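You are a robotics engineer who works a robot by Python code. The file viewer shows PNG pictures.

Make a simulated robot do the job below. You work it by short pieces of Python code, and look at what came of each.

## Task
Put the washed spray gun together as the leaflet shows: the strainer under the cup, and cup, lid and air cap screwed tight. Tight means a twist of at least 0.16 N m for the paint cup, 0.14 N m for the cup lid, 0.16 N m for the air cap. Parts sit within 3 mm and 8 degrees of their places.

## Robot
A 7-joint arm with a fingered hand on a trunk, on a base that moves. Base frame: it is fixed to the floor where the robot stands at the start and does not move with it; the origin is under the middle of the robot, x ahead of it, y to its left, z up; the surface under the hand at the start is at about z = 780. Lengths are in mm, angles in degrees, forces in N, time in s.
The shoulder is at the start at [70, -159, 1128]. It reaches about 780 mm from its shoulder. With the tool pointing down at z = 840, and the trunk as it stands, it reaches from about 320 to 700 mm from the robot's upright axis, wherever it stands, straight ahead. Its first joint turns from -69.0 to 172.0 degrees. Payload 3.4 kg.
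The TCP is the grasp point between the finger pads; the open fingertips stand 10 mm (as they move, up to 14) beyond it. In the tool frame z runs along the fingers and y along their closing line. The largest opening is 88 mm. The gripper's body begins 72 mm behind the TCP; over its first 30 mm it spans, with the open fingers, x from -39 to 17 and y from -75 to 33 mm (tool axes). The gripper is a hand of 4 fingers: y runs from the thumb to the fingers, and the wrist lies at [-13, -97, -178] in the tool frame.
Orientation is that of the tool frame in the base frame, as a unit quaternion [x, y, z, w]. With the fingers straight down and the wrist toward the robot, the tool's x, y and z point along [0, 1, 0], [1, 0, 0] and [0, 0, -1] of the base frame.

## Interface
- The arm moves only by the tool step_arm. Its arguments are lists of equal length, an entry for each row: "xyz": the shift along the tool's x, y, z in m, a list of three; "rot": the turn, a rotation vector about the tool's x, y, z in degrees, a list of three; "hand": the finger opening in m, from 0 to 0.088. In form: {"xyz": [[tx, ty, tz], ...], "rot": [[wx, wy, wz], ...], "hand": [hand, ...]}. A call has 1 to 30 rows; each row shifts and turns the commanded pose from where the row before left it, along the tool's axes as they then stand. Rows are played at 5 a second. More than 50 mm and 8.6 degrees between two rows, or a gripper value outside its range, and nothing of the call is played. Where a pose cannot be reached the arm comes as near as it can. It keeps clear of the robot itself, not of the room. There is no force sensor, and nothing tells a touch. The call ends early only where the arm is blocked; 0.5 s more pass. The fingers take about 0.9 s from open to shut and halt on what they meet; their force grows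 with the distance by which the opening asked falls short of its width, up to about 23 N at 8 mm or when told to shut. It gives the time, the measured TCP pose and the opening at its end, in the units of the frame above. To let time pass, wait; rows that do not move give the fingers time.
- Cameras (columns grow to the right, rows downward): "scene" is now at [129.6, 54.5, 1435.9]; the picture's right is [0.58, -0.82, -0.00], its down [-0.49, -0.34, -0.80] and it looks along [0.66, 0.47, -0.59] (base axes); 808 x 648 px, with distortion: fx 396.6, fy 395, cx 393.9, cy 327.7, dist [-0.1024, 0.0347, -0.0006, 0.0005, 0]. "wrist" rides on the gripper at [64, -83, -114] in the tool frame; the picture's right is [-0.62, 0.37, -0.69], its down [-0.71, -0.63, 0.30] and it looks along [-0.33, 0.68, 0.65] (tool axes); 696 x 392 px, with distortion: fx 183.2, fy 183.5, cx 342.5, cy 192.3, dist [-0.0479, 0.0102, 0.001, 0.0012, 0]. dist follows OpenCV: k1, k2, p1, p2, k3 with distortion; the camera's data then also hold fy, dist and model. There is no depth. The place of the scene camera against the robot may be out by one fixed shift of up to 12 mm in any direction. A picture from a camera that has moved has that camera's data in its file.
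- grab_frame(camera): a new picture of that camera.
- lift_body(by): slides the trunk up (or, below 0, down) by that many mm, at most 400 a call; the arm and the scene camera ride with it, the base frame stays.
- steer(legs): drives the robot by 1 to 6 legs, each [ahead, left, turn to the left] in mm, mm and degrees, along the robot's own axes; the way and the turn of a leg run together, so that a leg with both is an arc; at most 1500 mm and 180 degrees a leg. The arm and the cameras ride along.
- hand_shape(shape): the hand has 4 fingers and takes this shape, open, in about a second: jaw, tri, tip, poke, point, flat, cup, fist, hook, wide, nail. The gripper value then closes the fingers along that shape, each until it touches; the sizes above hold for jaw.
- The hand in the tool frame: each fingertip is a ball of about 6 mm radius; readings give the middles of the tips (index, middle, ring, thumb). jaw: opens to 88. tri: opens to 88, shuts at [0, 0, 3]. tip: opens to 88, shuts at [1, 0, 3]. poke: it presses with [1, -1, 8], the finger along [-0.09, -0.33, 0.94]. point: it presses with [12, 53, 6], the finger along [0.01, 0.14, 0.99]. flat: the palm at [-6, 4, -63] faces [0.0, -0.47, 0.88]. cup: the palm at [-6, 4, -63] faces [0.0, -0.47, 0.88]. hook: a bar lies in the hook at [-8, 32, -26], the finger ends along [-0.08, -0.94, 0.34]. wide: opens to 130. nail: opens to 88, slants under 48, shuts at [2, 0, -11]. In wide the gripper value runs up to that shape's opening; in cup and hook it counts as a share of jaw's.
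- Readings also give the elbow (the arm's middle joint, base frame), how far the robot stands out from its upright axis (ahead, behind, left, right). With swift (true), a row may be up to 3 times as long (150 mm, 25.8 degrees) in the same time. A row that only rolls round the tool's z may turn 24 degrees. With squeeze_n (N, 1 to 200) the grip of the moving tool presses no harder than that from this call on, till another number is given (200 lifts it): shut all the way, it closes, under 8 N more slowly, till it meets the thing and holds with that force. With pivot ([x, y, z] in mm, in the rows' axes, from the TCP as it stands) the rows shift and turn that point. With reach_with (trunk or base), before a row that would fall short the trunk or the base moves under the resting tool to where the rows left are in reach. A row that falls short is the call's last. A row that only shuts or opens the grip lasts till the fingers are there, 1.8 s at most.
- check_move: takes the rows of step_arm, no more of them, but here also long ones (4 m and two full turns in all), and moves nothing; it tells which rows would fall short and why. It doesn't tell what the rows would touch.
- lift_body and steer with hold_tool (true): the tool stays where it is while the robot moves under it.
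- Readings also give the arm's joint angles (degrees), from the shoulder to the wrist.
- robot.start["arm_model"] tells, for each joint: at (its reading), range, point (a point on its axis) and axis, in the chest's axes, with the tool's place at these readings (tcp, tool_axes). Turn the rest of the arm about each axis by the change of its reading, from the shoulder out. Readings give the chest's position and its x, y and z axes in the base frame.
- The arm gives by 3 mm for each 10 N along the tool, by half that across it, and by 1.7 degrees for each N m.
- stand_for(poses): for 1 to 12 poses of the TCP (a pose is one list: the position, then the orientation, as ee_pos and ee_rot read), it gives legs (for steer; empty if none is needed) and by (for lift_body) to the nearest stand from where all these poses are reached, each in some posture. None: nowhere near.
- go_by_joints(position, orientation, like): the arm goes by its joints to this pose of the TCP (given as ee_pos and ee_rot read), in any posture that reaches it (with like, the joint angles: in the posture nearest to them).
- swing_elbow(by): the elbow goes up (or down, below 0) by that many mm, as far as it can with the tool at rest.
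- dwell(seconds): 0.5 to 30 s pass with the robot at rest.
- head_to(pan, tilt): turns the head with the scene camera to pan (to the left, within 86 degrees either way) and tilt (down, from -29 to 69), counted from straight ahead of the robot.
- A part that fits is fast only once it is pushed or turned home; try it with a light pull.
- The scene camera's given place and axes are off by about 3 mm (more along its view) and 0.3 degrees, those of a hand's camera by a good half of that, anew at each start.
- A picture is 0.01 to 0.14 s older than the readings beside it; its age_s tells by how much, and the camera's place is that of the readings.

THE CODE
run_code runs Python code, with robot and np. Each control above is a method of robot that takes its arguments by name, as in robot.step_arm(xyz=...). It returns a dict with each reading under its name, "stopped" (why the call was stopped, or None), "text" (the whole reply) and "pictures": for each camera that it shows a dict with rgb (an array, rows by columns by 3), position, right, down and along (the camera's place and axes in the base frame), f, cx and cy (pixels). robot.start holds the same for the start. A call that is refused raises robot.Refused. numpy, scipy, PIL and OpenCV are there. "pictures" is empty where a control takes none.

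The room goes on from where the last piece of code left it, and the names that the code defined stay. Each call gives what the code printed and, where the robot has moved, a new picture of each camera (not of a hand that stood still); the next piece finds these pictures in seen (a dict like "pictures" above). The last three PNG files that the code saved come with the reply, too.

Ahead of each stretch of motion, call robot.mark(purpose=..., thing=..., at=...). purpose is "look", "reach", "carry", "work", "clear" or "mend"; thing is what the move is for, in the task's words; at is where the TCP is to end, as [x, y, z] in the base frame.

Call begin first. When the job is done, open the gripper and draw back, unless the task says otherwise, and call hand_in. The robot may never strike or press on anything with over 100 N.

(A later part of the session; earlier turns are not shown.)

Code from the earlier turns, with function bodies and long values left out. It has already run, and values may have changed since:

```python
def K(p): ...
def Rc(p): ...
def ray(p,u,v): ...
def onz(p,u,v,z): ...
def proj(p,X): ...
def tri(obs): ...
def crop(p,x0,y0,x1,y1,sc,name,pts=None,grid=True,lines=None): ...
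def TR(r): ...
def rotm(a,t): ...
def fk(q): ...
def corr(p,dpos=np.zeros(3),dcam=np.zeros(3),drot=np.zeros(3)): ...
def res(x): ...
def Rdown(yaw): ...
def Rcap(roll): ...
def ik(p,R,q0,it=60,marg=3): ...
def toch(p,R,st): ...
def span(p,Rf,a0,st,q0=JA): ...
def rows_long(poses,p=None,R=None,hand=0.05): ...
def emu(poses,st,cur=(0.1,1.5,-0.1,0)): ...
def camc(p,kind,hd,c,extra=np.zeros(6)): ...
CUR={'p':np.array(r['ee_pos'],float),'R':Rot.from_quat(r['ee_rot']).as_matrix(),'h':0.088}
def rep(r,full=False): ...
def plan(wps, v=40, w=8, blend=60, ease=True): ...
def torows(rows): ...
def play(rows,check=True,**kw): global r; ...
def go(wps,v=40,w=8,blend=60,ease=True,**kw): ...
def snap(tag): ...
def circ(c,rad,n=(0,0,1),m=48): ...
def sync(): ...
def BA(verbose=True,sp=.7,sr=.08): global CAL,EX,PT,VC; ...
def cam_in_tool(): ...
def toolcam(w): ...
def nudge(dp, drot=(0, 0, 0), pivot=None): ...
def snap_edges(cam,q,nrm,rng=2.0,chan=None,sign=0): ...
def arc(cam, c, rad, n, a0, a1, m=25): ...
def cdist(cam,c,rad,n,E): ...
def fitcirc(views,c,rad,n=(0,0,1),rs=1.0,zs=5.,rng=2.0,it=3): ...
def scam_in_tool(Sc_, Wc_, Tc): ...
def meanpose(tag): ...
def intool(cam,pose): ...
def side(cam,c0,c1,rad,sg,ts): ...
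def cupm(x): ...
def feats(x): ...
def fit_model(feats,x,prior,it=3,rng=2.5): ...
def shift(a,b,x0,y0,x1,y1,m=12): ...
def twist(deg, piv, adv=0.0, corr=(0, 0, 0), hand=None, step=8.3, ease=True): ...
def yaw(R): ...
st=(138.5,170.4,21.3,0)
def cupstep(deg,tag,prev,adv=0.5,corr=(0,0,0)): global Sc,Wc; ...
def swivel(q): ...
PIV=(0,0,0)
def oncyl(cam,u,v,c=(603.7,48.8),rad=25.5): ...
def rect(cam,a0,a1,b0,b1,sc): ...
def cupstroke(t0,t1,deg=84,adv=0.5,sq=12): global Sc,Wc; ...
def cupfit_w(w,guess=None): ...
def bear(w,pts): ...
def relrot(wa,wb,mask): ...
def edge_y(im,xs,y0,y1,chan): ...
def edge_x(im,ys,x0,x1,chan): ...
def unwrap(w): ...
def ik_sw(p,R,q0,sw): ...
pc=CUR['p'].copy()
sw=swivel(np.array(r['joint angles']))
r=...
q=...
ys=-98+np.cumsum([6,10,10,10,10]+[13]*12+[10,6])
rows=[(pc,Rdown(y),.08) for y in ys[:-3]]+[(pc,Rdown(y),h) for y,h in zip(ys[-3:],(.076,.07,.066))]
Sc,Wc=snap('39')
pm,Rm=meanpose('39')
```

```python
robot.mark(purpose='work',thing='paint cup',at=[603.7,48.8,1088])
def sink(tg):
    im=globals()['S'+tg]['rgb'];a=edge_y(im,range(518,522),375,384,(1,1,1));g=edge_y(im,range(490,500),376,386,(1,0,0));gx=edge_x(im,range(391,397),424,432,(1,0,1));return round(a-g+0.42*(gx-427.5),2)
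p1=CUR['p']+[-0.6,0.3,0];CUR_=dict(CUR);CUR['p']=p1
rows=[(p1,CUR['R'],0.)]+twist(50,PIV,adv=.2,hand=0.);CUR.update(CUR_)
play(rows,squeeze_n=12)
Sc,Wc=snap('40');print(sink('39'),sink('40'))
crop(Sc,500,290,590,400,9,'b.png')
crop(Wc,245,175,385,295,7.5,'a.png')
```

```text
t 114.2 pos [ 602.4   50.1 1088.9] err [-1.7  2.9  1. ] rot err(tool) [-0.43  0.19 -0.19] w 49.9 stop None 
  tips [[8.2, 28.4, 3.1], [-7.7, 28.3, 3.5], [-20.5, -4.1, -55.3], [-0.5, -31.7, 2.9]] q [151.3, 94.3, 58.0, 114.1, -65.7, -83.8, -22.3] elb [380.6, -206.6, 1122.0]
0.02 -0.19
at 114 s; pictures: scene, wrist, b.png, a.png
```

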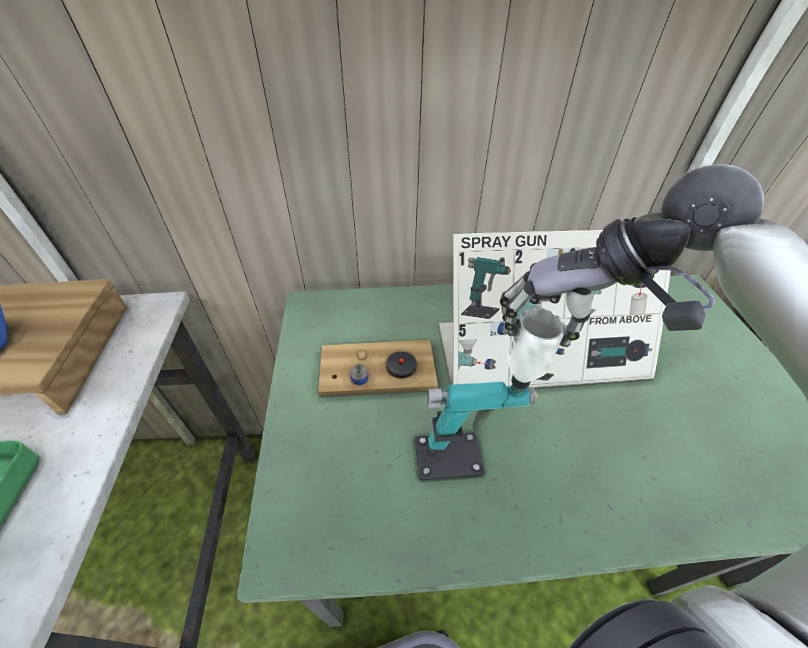

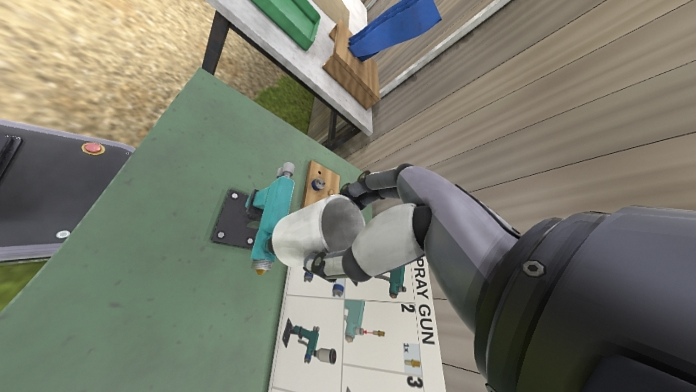

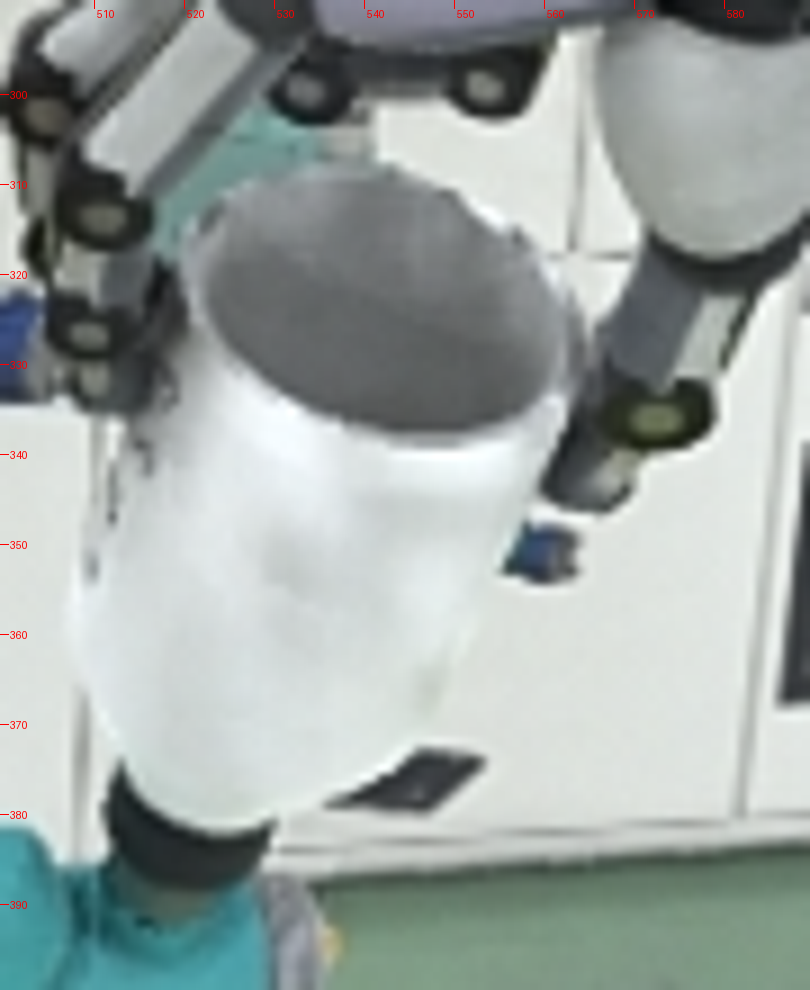

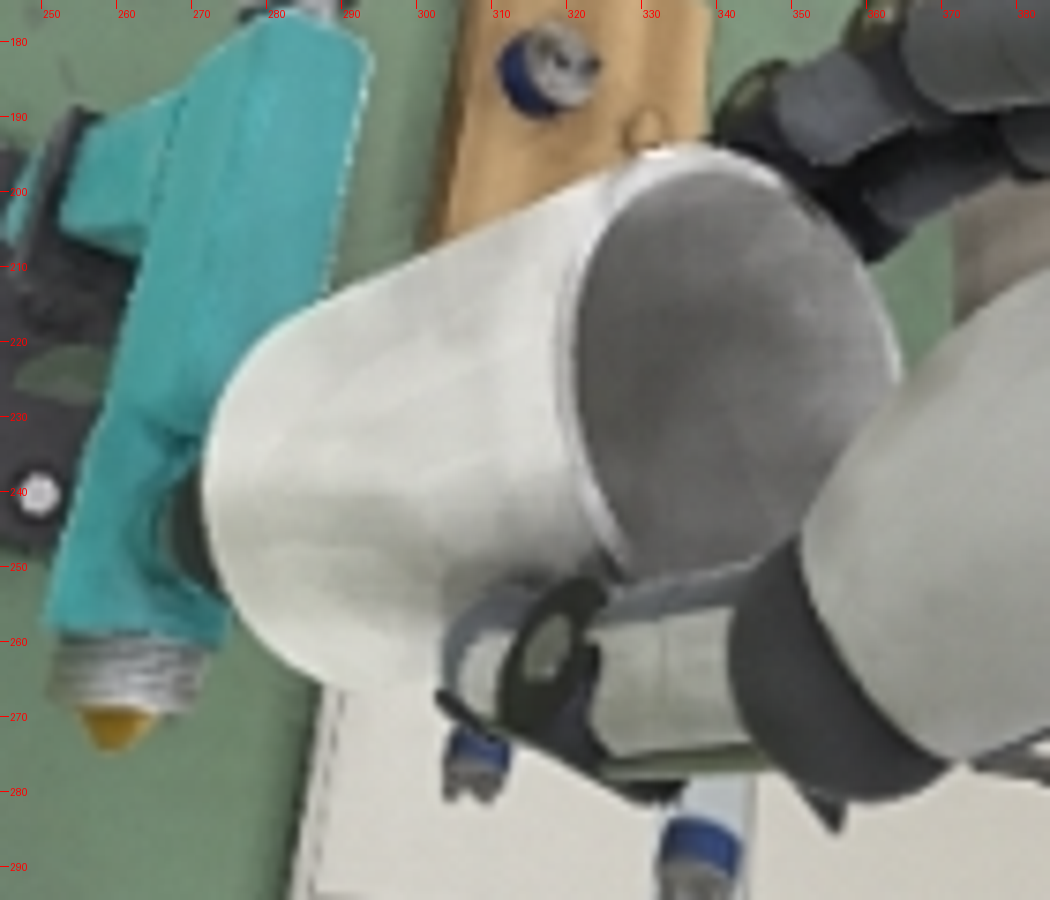

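```python
print(oncyl(Sc,500+92/9-.5,290+562/9-.5),oncyl(Sc,500+148/9-.5,290+465/9-.5))
play(twist(90,PIV,adv=.4,hand=0.),squeeze_n=12)
Sc,Wc=snap('41');print(sink('41'))
crop(Sc,500,290,590,400,9,'b.png')
crop(Wc,245,175,385,295,7.5,'a.png')
```

```text
(88.2, 1048.4) (103.5, 1076.0)
t 117.0 pos [ 605.7   47.1 1087.8] err [ 1.6 -0.1  0.3] rot err(tool) [-0.2   0.28 -0.05] w 49.7 stop None 
  tips [[8.3, 26.7, 2.7], [-6.9, 26.7, 3.1], [-20.5, -4.1, -55.3], [0.9, -32.5, 3.0]] q [148.8, 82.4, 60.6, 133.1, -103.3, -104.8, 83.3] elb [403.2, -189.8, 1173.0]
0.19
at 117 s; pictures: scene, wrist, b.png, a.png
```

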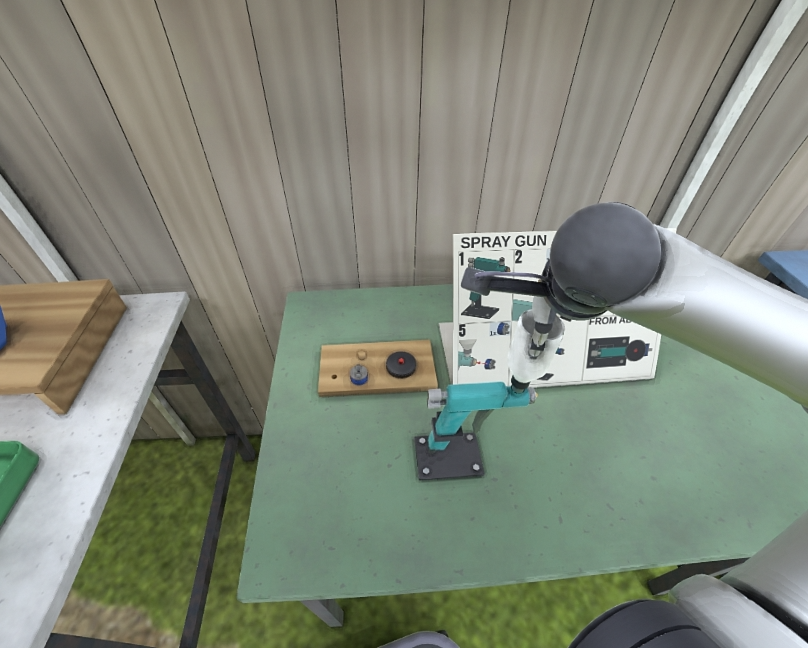

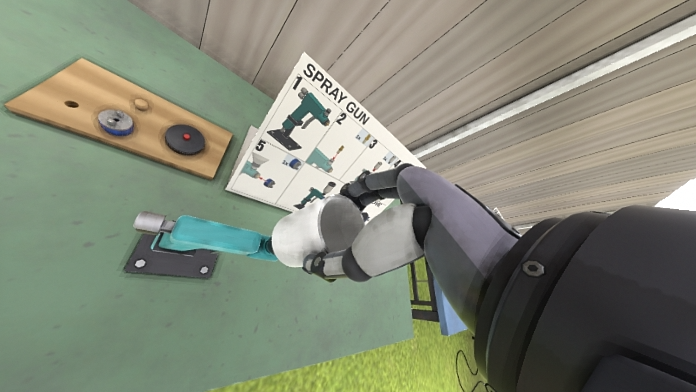

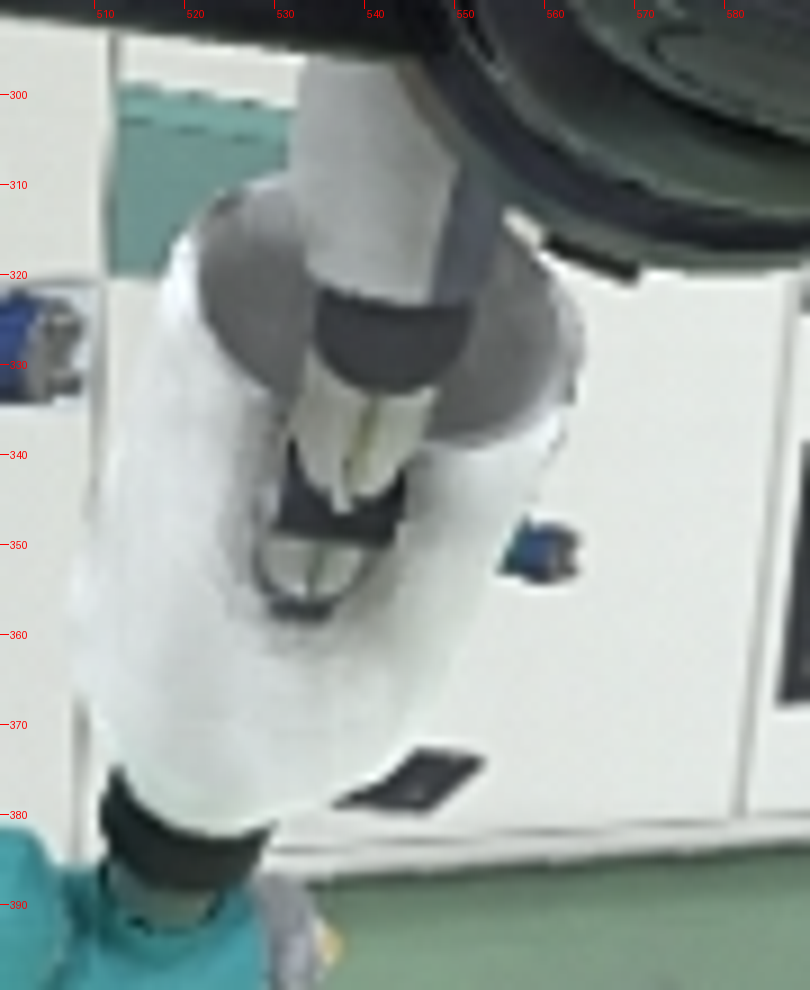

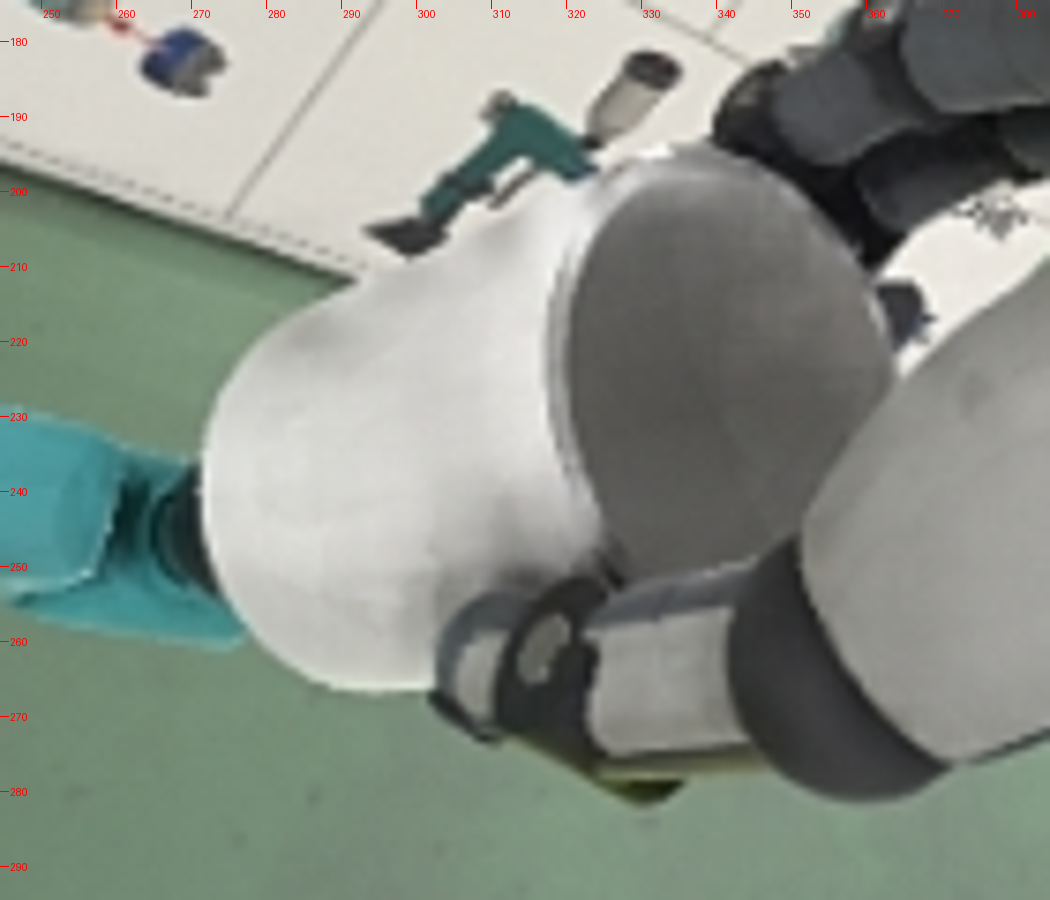

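```python
play(twist(85,PIV,adv=.4,hand=0.),squeeze_n=12)
Sc,Wc=snap('42');print(sink('42'),swivel(np.array(r['joint angles'])))
crop(Sc,500,290,590,400,9,'b.png')
crop(Wc,245,175,385,295,7.5,'a.png')
```

```text
t 119.7 pos [ 602.8   47.2 1087.8] err [-1.3  0.   0.7] rot err(tool) [-0.37 -0.18 -0.18] w 48.3 stop None 
  tips [[8.3, 26.7, 2.7], [-6.9, 26.7, 3.1], [-20.5, -4.1, -55.3], [0.1, -31.0, 3.2]] q [154.9, 44.0, 31.6, 106.0, -63.4, -113.2, 159.4] elb [436.8, -81.9, 1309.9]
0.06 (np.float64(-54.062576860981885), array([ 431.,  -81., 1309.]))
at 120 s; pictures: scene, wrist, b.png, a.png
```

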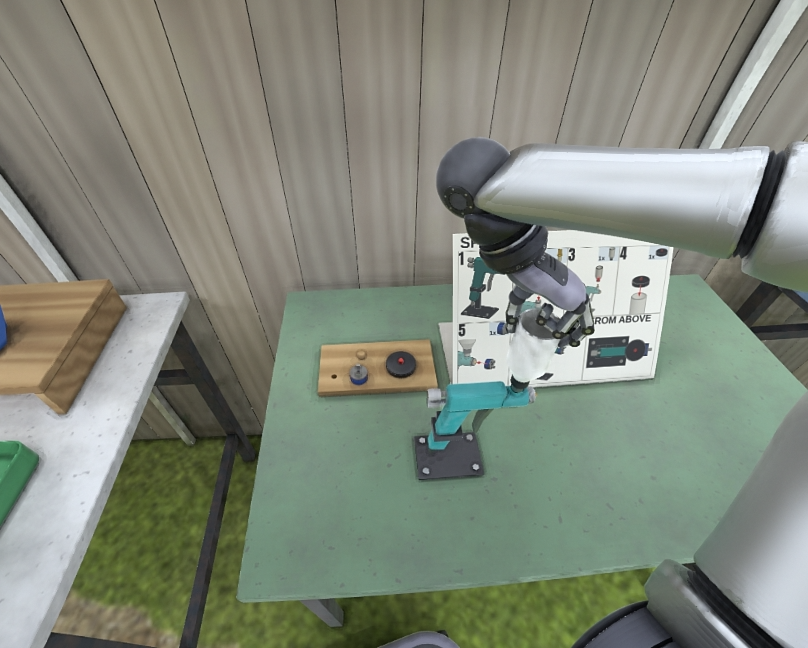

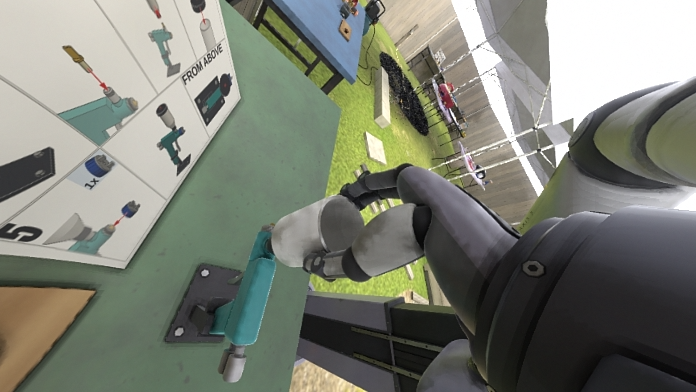

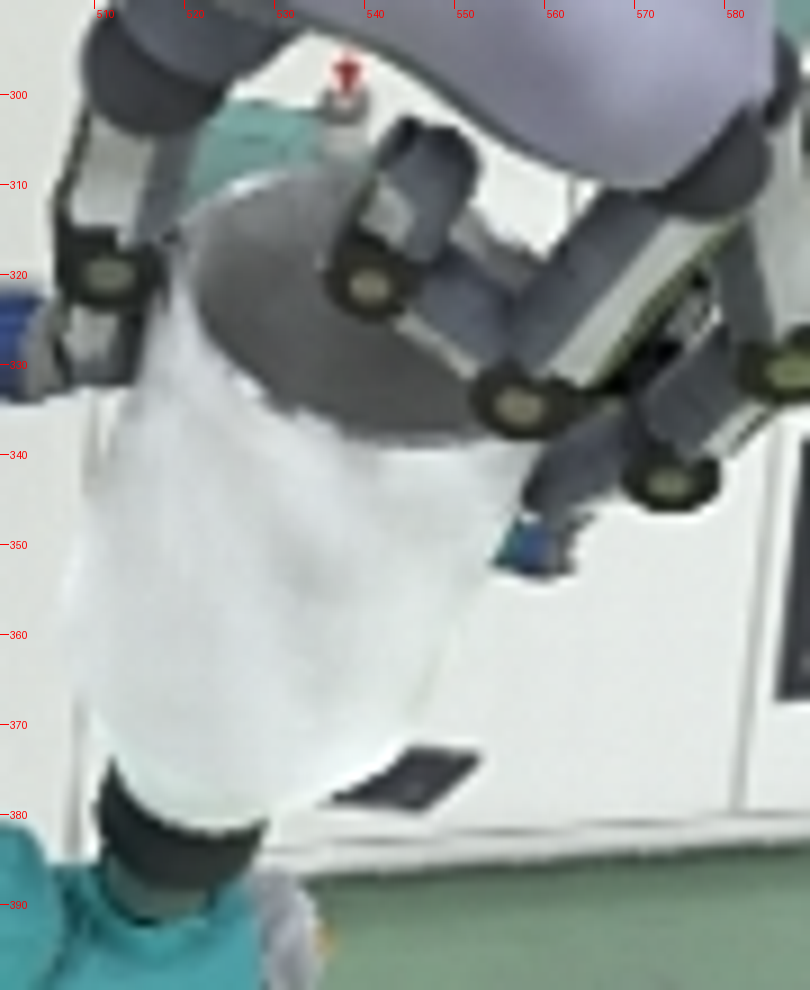

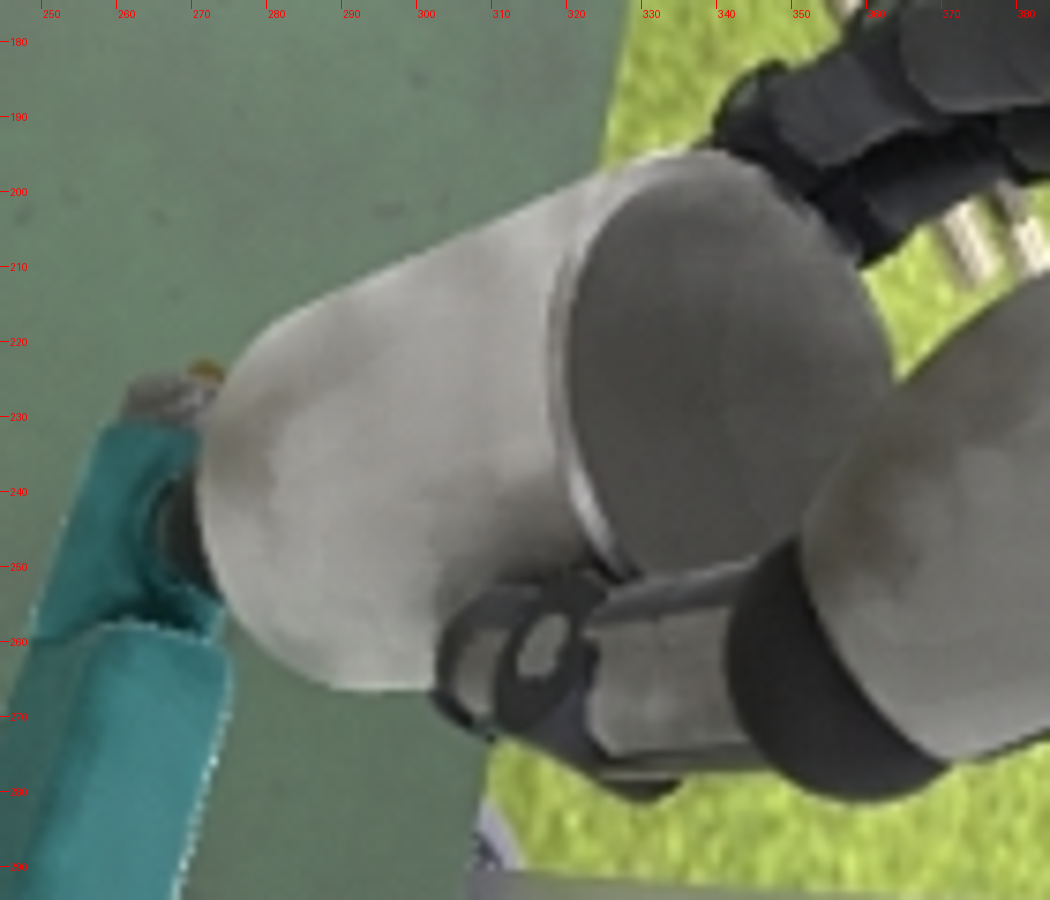

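```python
def unwind(to,hopen=.078,hend=.066,dp=(0,0,0),step=14):
    y0=yaw(CUR['R']);d=(to-y0)%360;n=int(np.ceil(d/step))+1;w=np.array([min(1,(k+1)*.5,(n-k)*.4) for k in range(n)]);f=np.cumsum(w)/w.sum()
    p0=CUR['p'].copy();p1=p0+dp
    rows=[(p1,CUR['R'],hopen-.006)]+[(p1,Rdown(y0+d*k),hopen if i<n-2 else (hend+.004 if i==n-2 else hend)) for i,k in enumerate(f)]
    return play(rows)
robot.mark(purpose='reach',thing='paint cup',at=[603.7,48.8,1087])
unwind(120,dp=(0,0,-0.6))
Sc,Wc=snap('43');print(sink('43'),swivel(np.array(r['joint angles'])))
crop(Wc,245,175,385,295,7.5,'a.png')
crop(Sc,500,290,590,400,9,'b.png')
```

```text
t 125.0 pos [ 603.2   47.6 1087.7] err [-0.9  0.4  1.2] rot err(tool) [-0.14  0.08  0.2 ] w 72.9 stop None 
  tips [[6.7, 44.3, 3.6], [-6.9, 38.6, 3.8], [-20.5, -4.9, -46.9], [0.1, -38.6, 3.2]] q [143.3, 77.1, 53.6, 95.0, -41.0, -97.4, -75.1] elb [424.1, -173.0, 1187.1]
0.23 (np.float64(-92.78716943515147), array([ 418., -177., 1186.]))
at 125 s; pictures: scene, wrist, a.png, b.png
```

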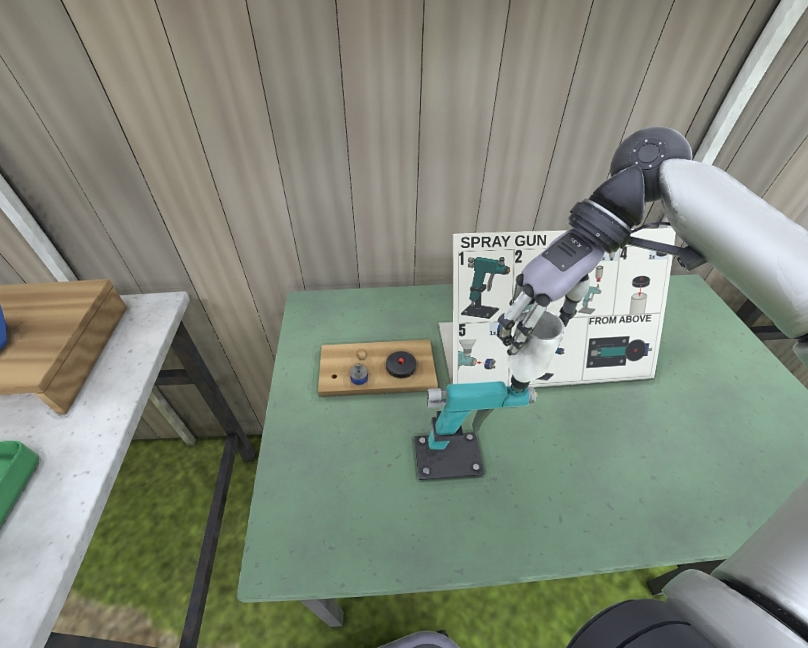

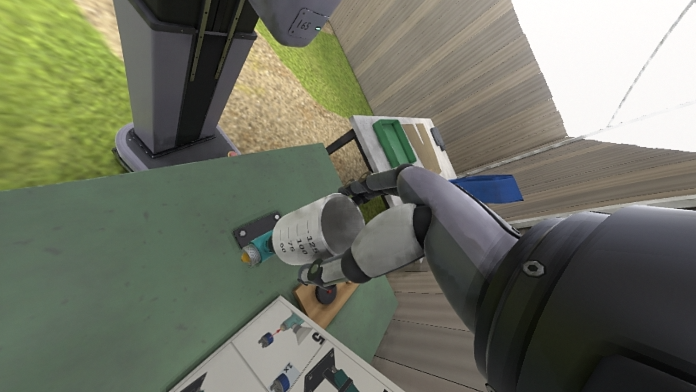

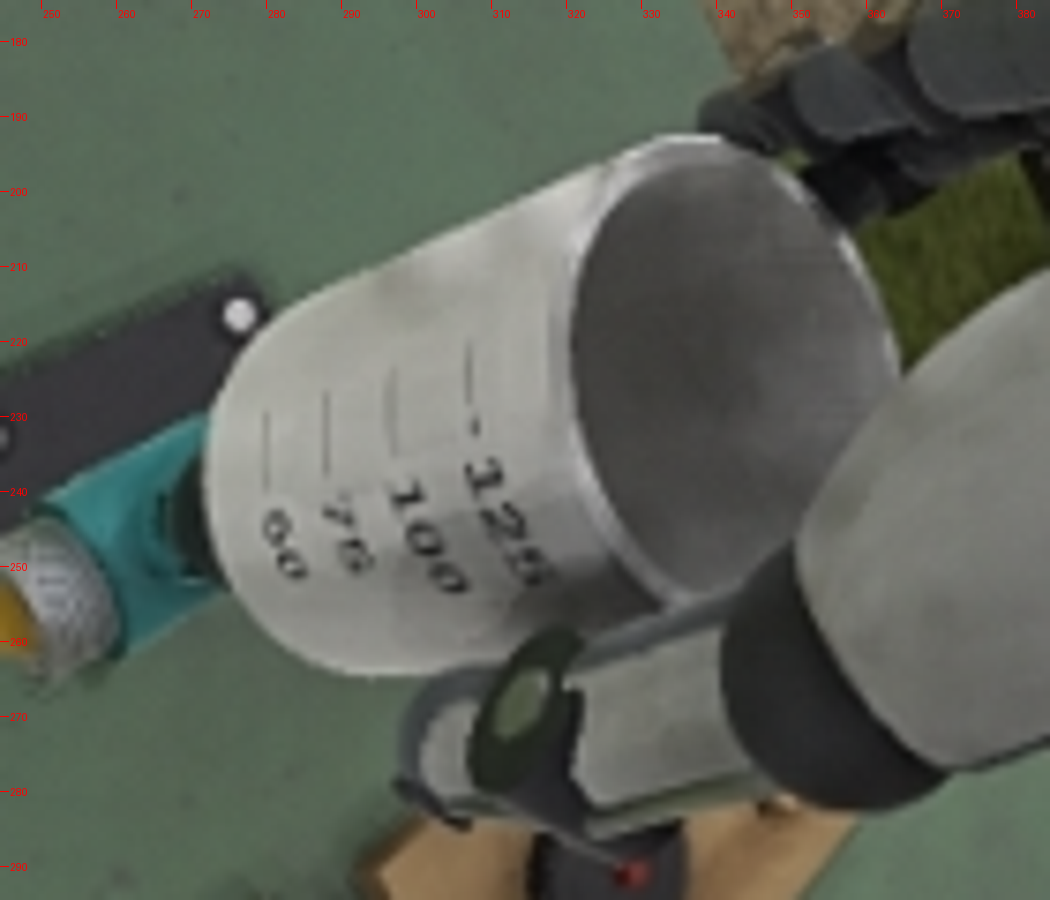

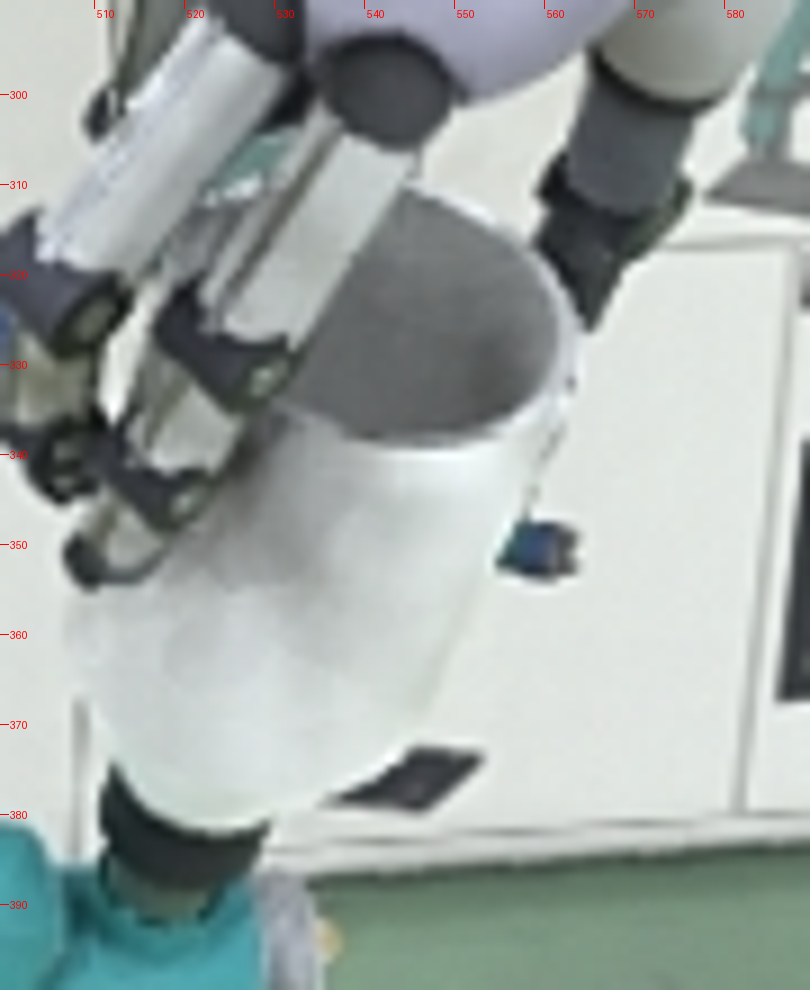

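```python
c_,T=cupfit_w(W43,(-1,-1,-16));pm,Rm=meanpose('43');print(c_,pm+Rm@c_,[round(yaw(Rm)+90-oncyl(T,245+u/7.5-.5,175+v/7.5-.5,c=c_[:2],rad=26.1)[0],1) for u,v in [(267,410),(268,492),(326,390),(328,478)]])
robot.mark(purpose='work',thing='paint cup',at=[603.7,48.8,1087])
play([(CUR['p'],CUR['R'],0.)]+twist(70,PIV,adv=.3,hand=0.),squeeze_n=12)
Sc,Wc=snap('44');print(sink('44'))
print('marks in hand',shift(W43,W44,276,225,304,256))
crop(Sc,500,290,590,400,9,'b.png')
crop(Wc,245,175,385,295,7.5,'a.png')
```

```text
rms 0.22312906361317608 sd [0.11 0.18 0.24]
[ -0.34  -0.94 -15.45] [ 604.47   47.22 1102.85] [np.float64(236.8), np.float64(257.7), np.float64(237.2), np.float64(258.3)]
t 128.5 pos [ 603.1   47.3 1087.5] err [-1.   0.1  1.3] rot err(tool) [-0.36  0.01  0.35] w 44.7 stop None 
  tips [[7.0, 29.0, 3.5], [-7.3, 29.4, 3.2], [-20.8, -4.1, -54.7], [0.4, -29.9, 2.4]] q [153.0, 97.5, 59.7, 122.0, -78.8, -83.8, 1.5] elb [372.0, -206.8, 1112.1]
0.37
marks in hand [1.47 3.35 0.93]
at 128 s; pictures: scene, wrist, b.png, a.png
```

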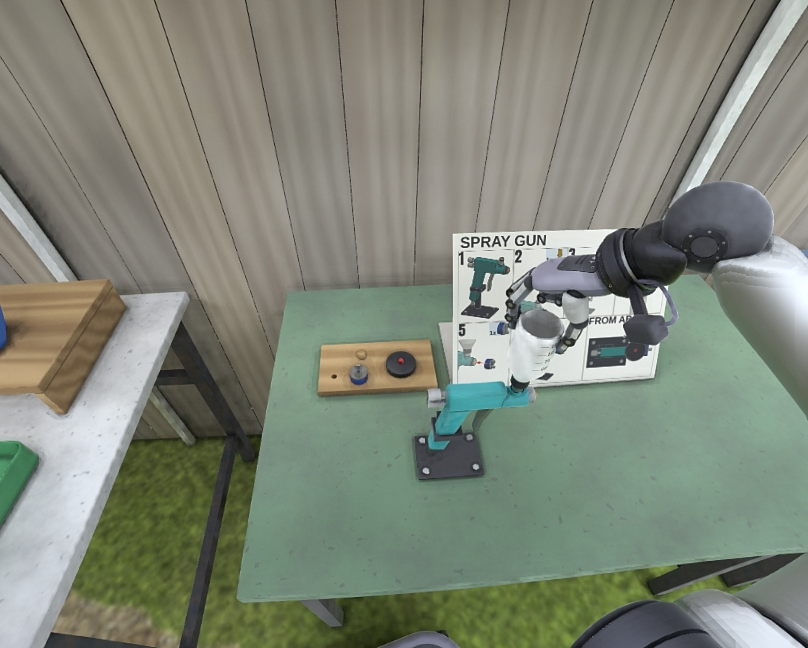

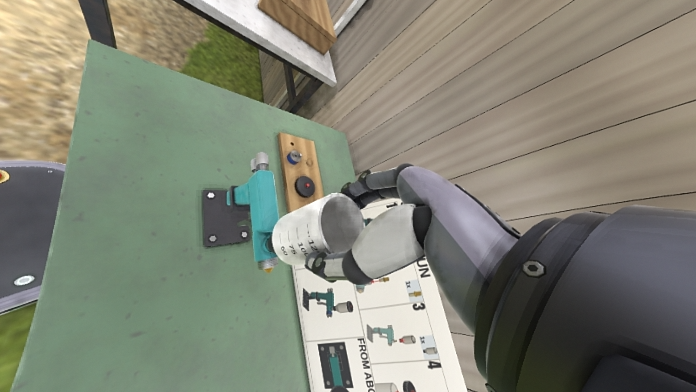

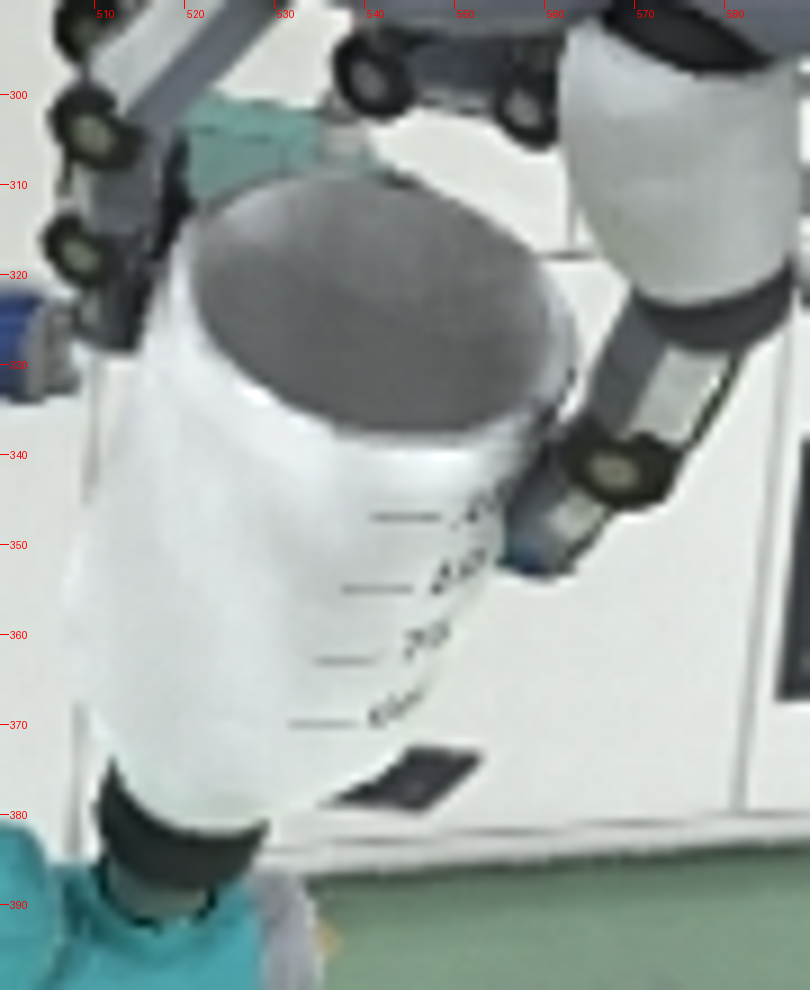

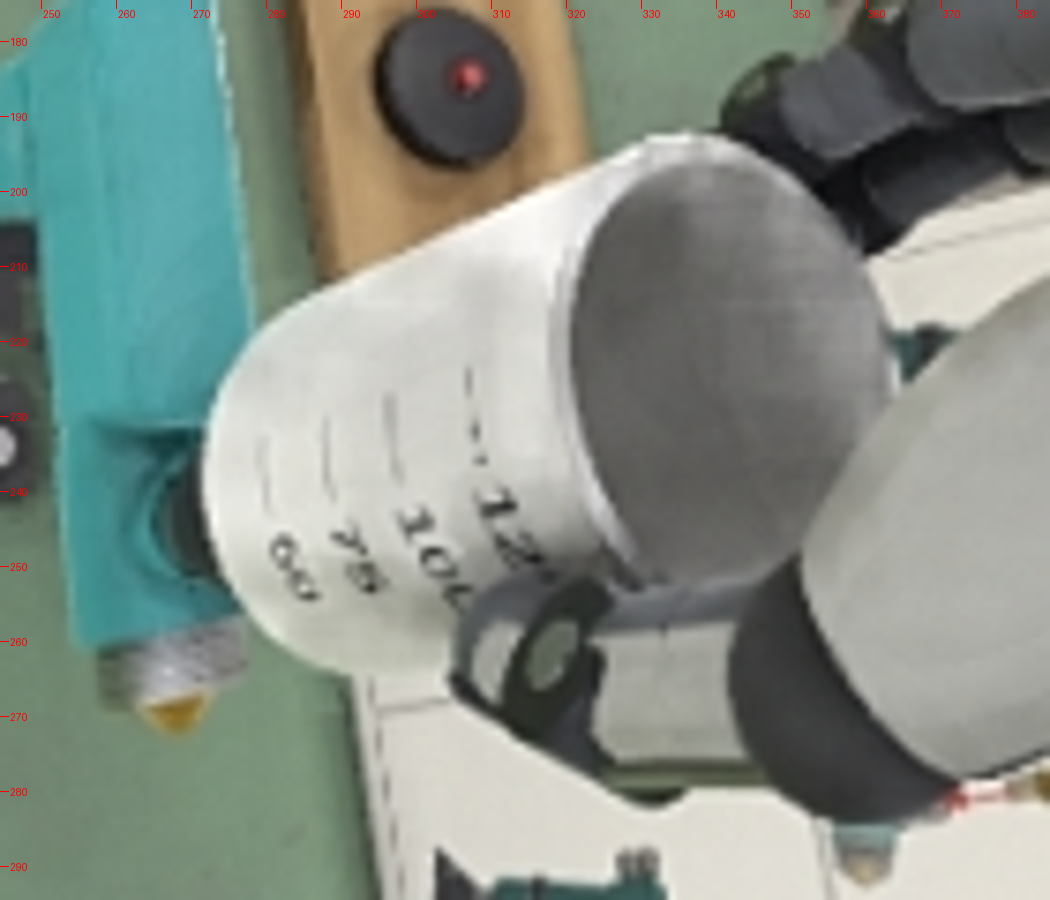

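```python
play(twist(60,PIV,adv=.2,hand=0.),squeeze_n=12)
Sc,Wc=snap('45');print(sink('45'))
print('marks in hand',shift(W44,W45,276,228,304,258))
crop(Sc,500,290,590,400,9,'b.png')
crop(Wc,245,175,385,295,7.5,'a.png')
```

```text
t 130.7 pos [ 603.5   46.8 1087.4] err [-0.6 -0.4  1.4] rot err(tool) [-0.24  0.1   0.14] w 44.8 stop None 
  tips [[7.0, 29.0, 3.5], [-7.3, 29.4, 3.2], [-20.8, -4.1, -54.7], [0.4, -29.9, 2.4]] q [150.5, 86.5, 60.4, 133.8, -103.1, -100.7, 72.0] elb [396.3, -194.0, 1156.9]
0.59
marks in hand [-0.78 -1.2   0.91]
at 131 s; pictures: scene, wrist, b.png, a.png
```

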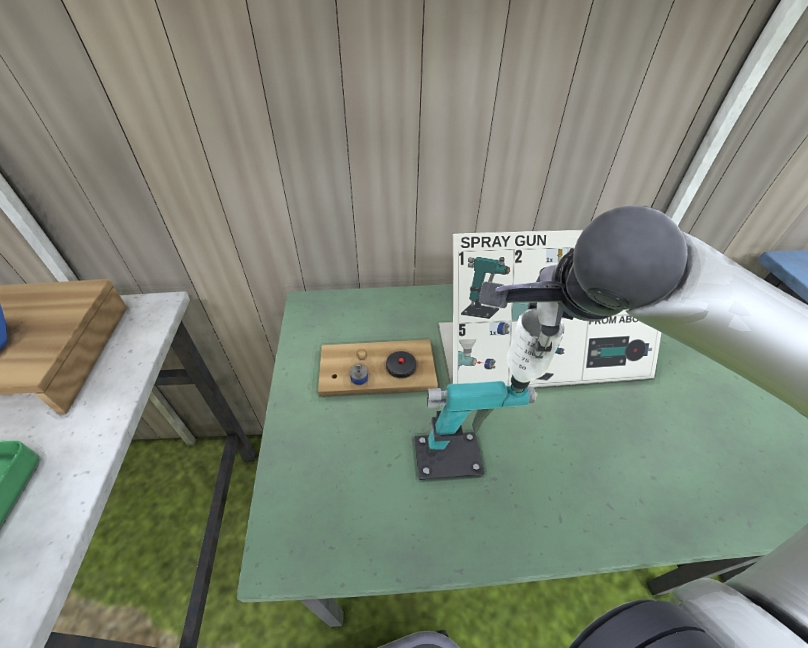

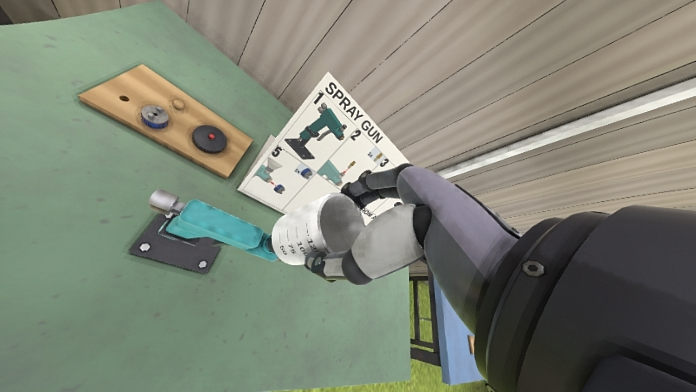

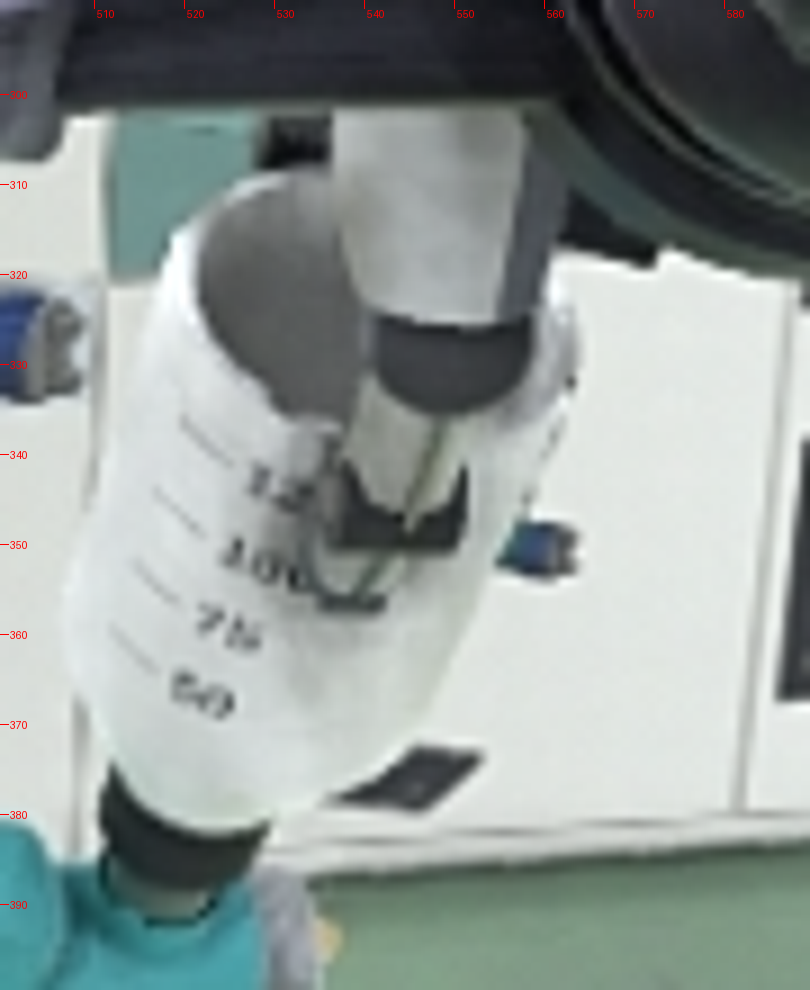

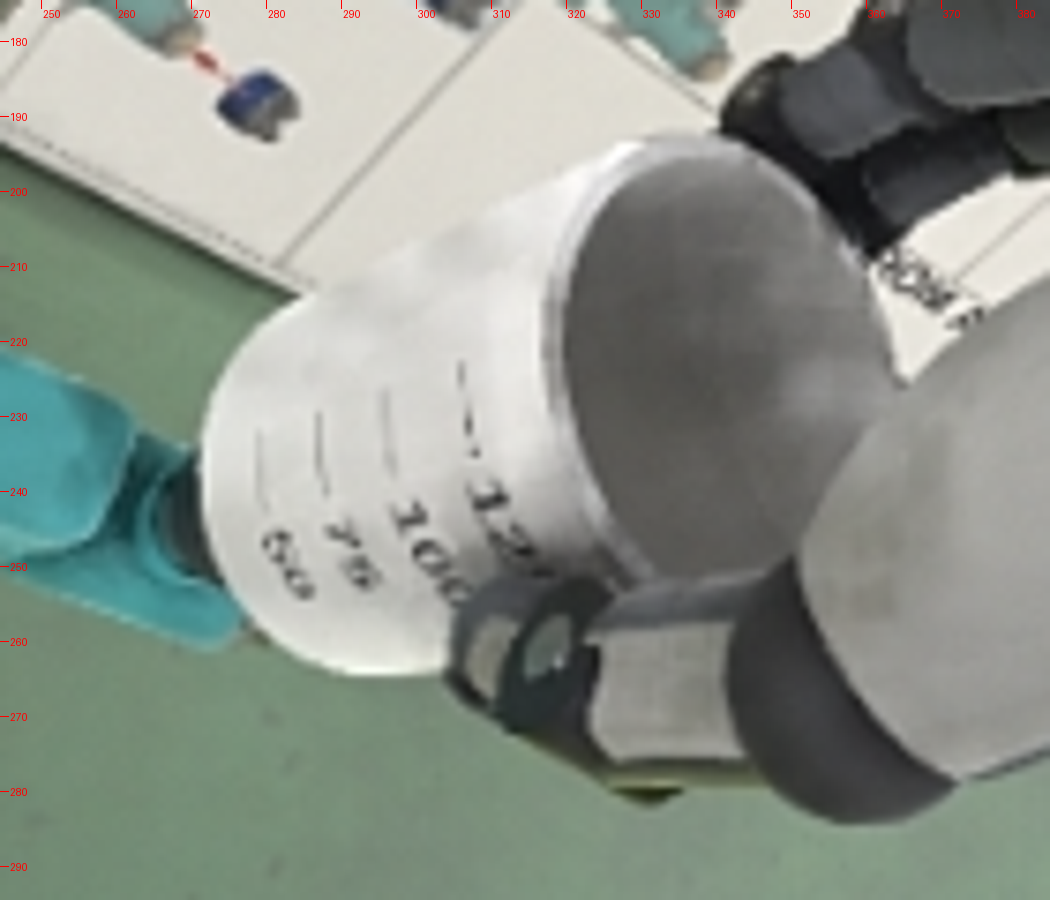

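```python
play(twist(95,PIV,adv=.4,hand=0.),squeeze_n=12)
Sc,Wc=snap('46');print(sink('46'),swivel(np.array(r['joint angles'])))
print('marks in hand',shift(W45,W46,276,228,304,258))
crop(Sc,500,290,590,400,9,'b.png')
crop(Wc,245,175,385,295,7.5,'a.png')
```

```text
t 133.8 pos [ 604.    48.5 1086.9] err [-0.1  1.3  1.3] rot err(tool) [0.   0.   0.06] w 44.3 stop None 
  tips [[7.0, 29.0, 3.5], [-6.3, 28.1, 2.6], [-21.2, -2.7, -54.5], [0.4, -29.9, 2.4]] q [154.6, 44.5, 32.3, 105.8, -63.4, -113.6, 159.8] elb [438.5, -82.2, 1306.9]
0.54 (np.float64(-54.82428749804247), array([ 432.,  -83., 1307.]))
marks in hand [0.61 0.91 0.79]
at 134 s; pictures: scene, wrist, b.png, a.png
```

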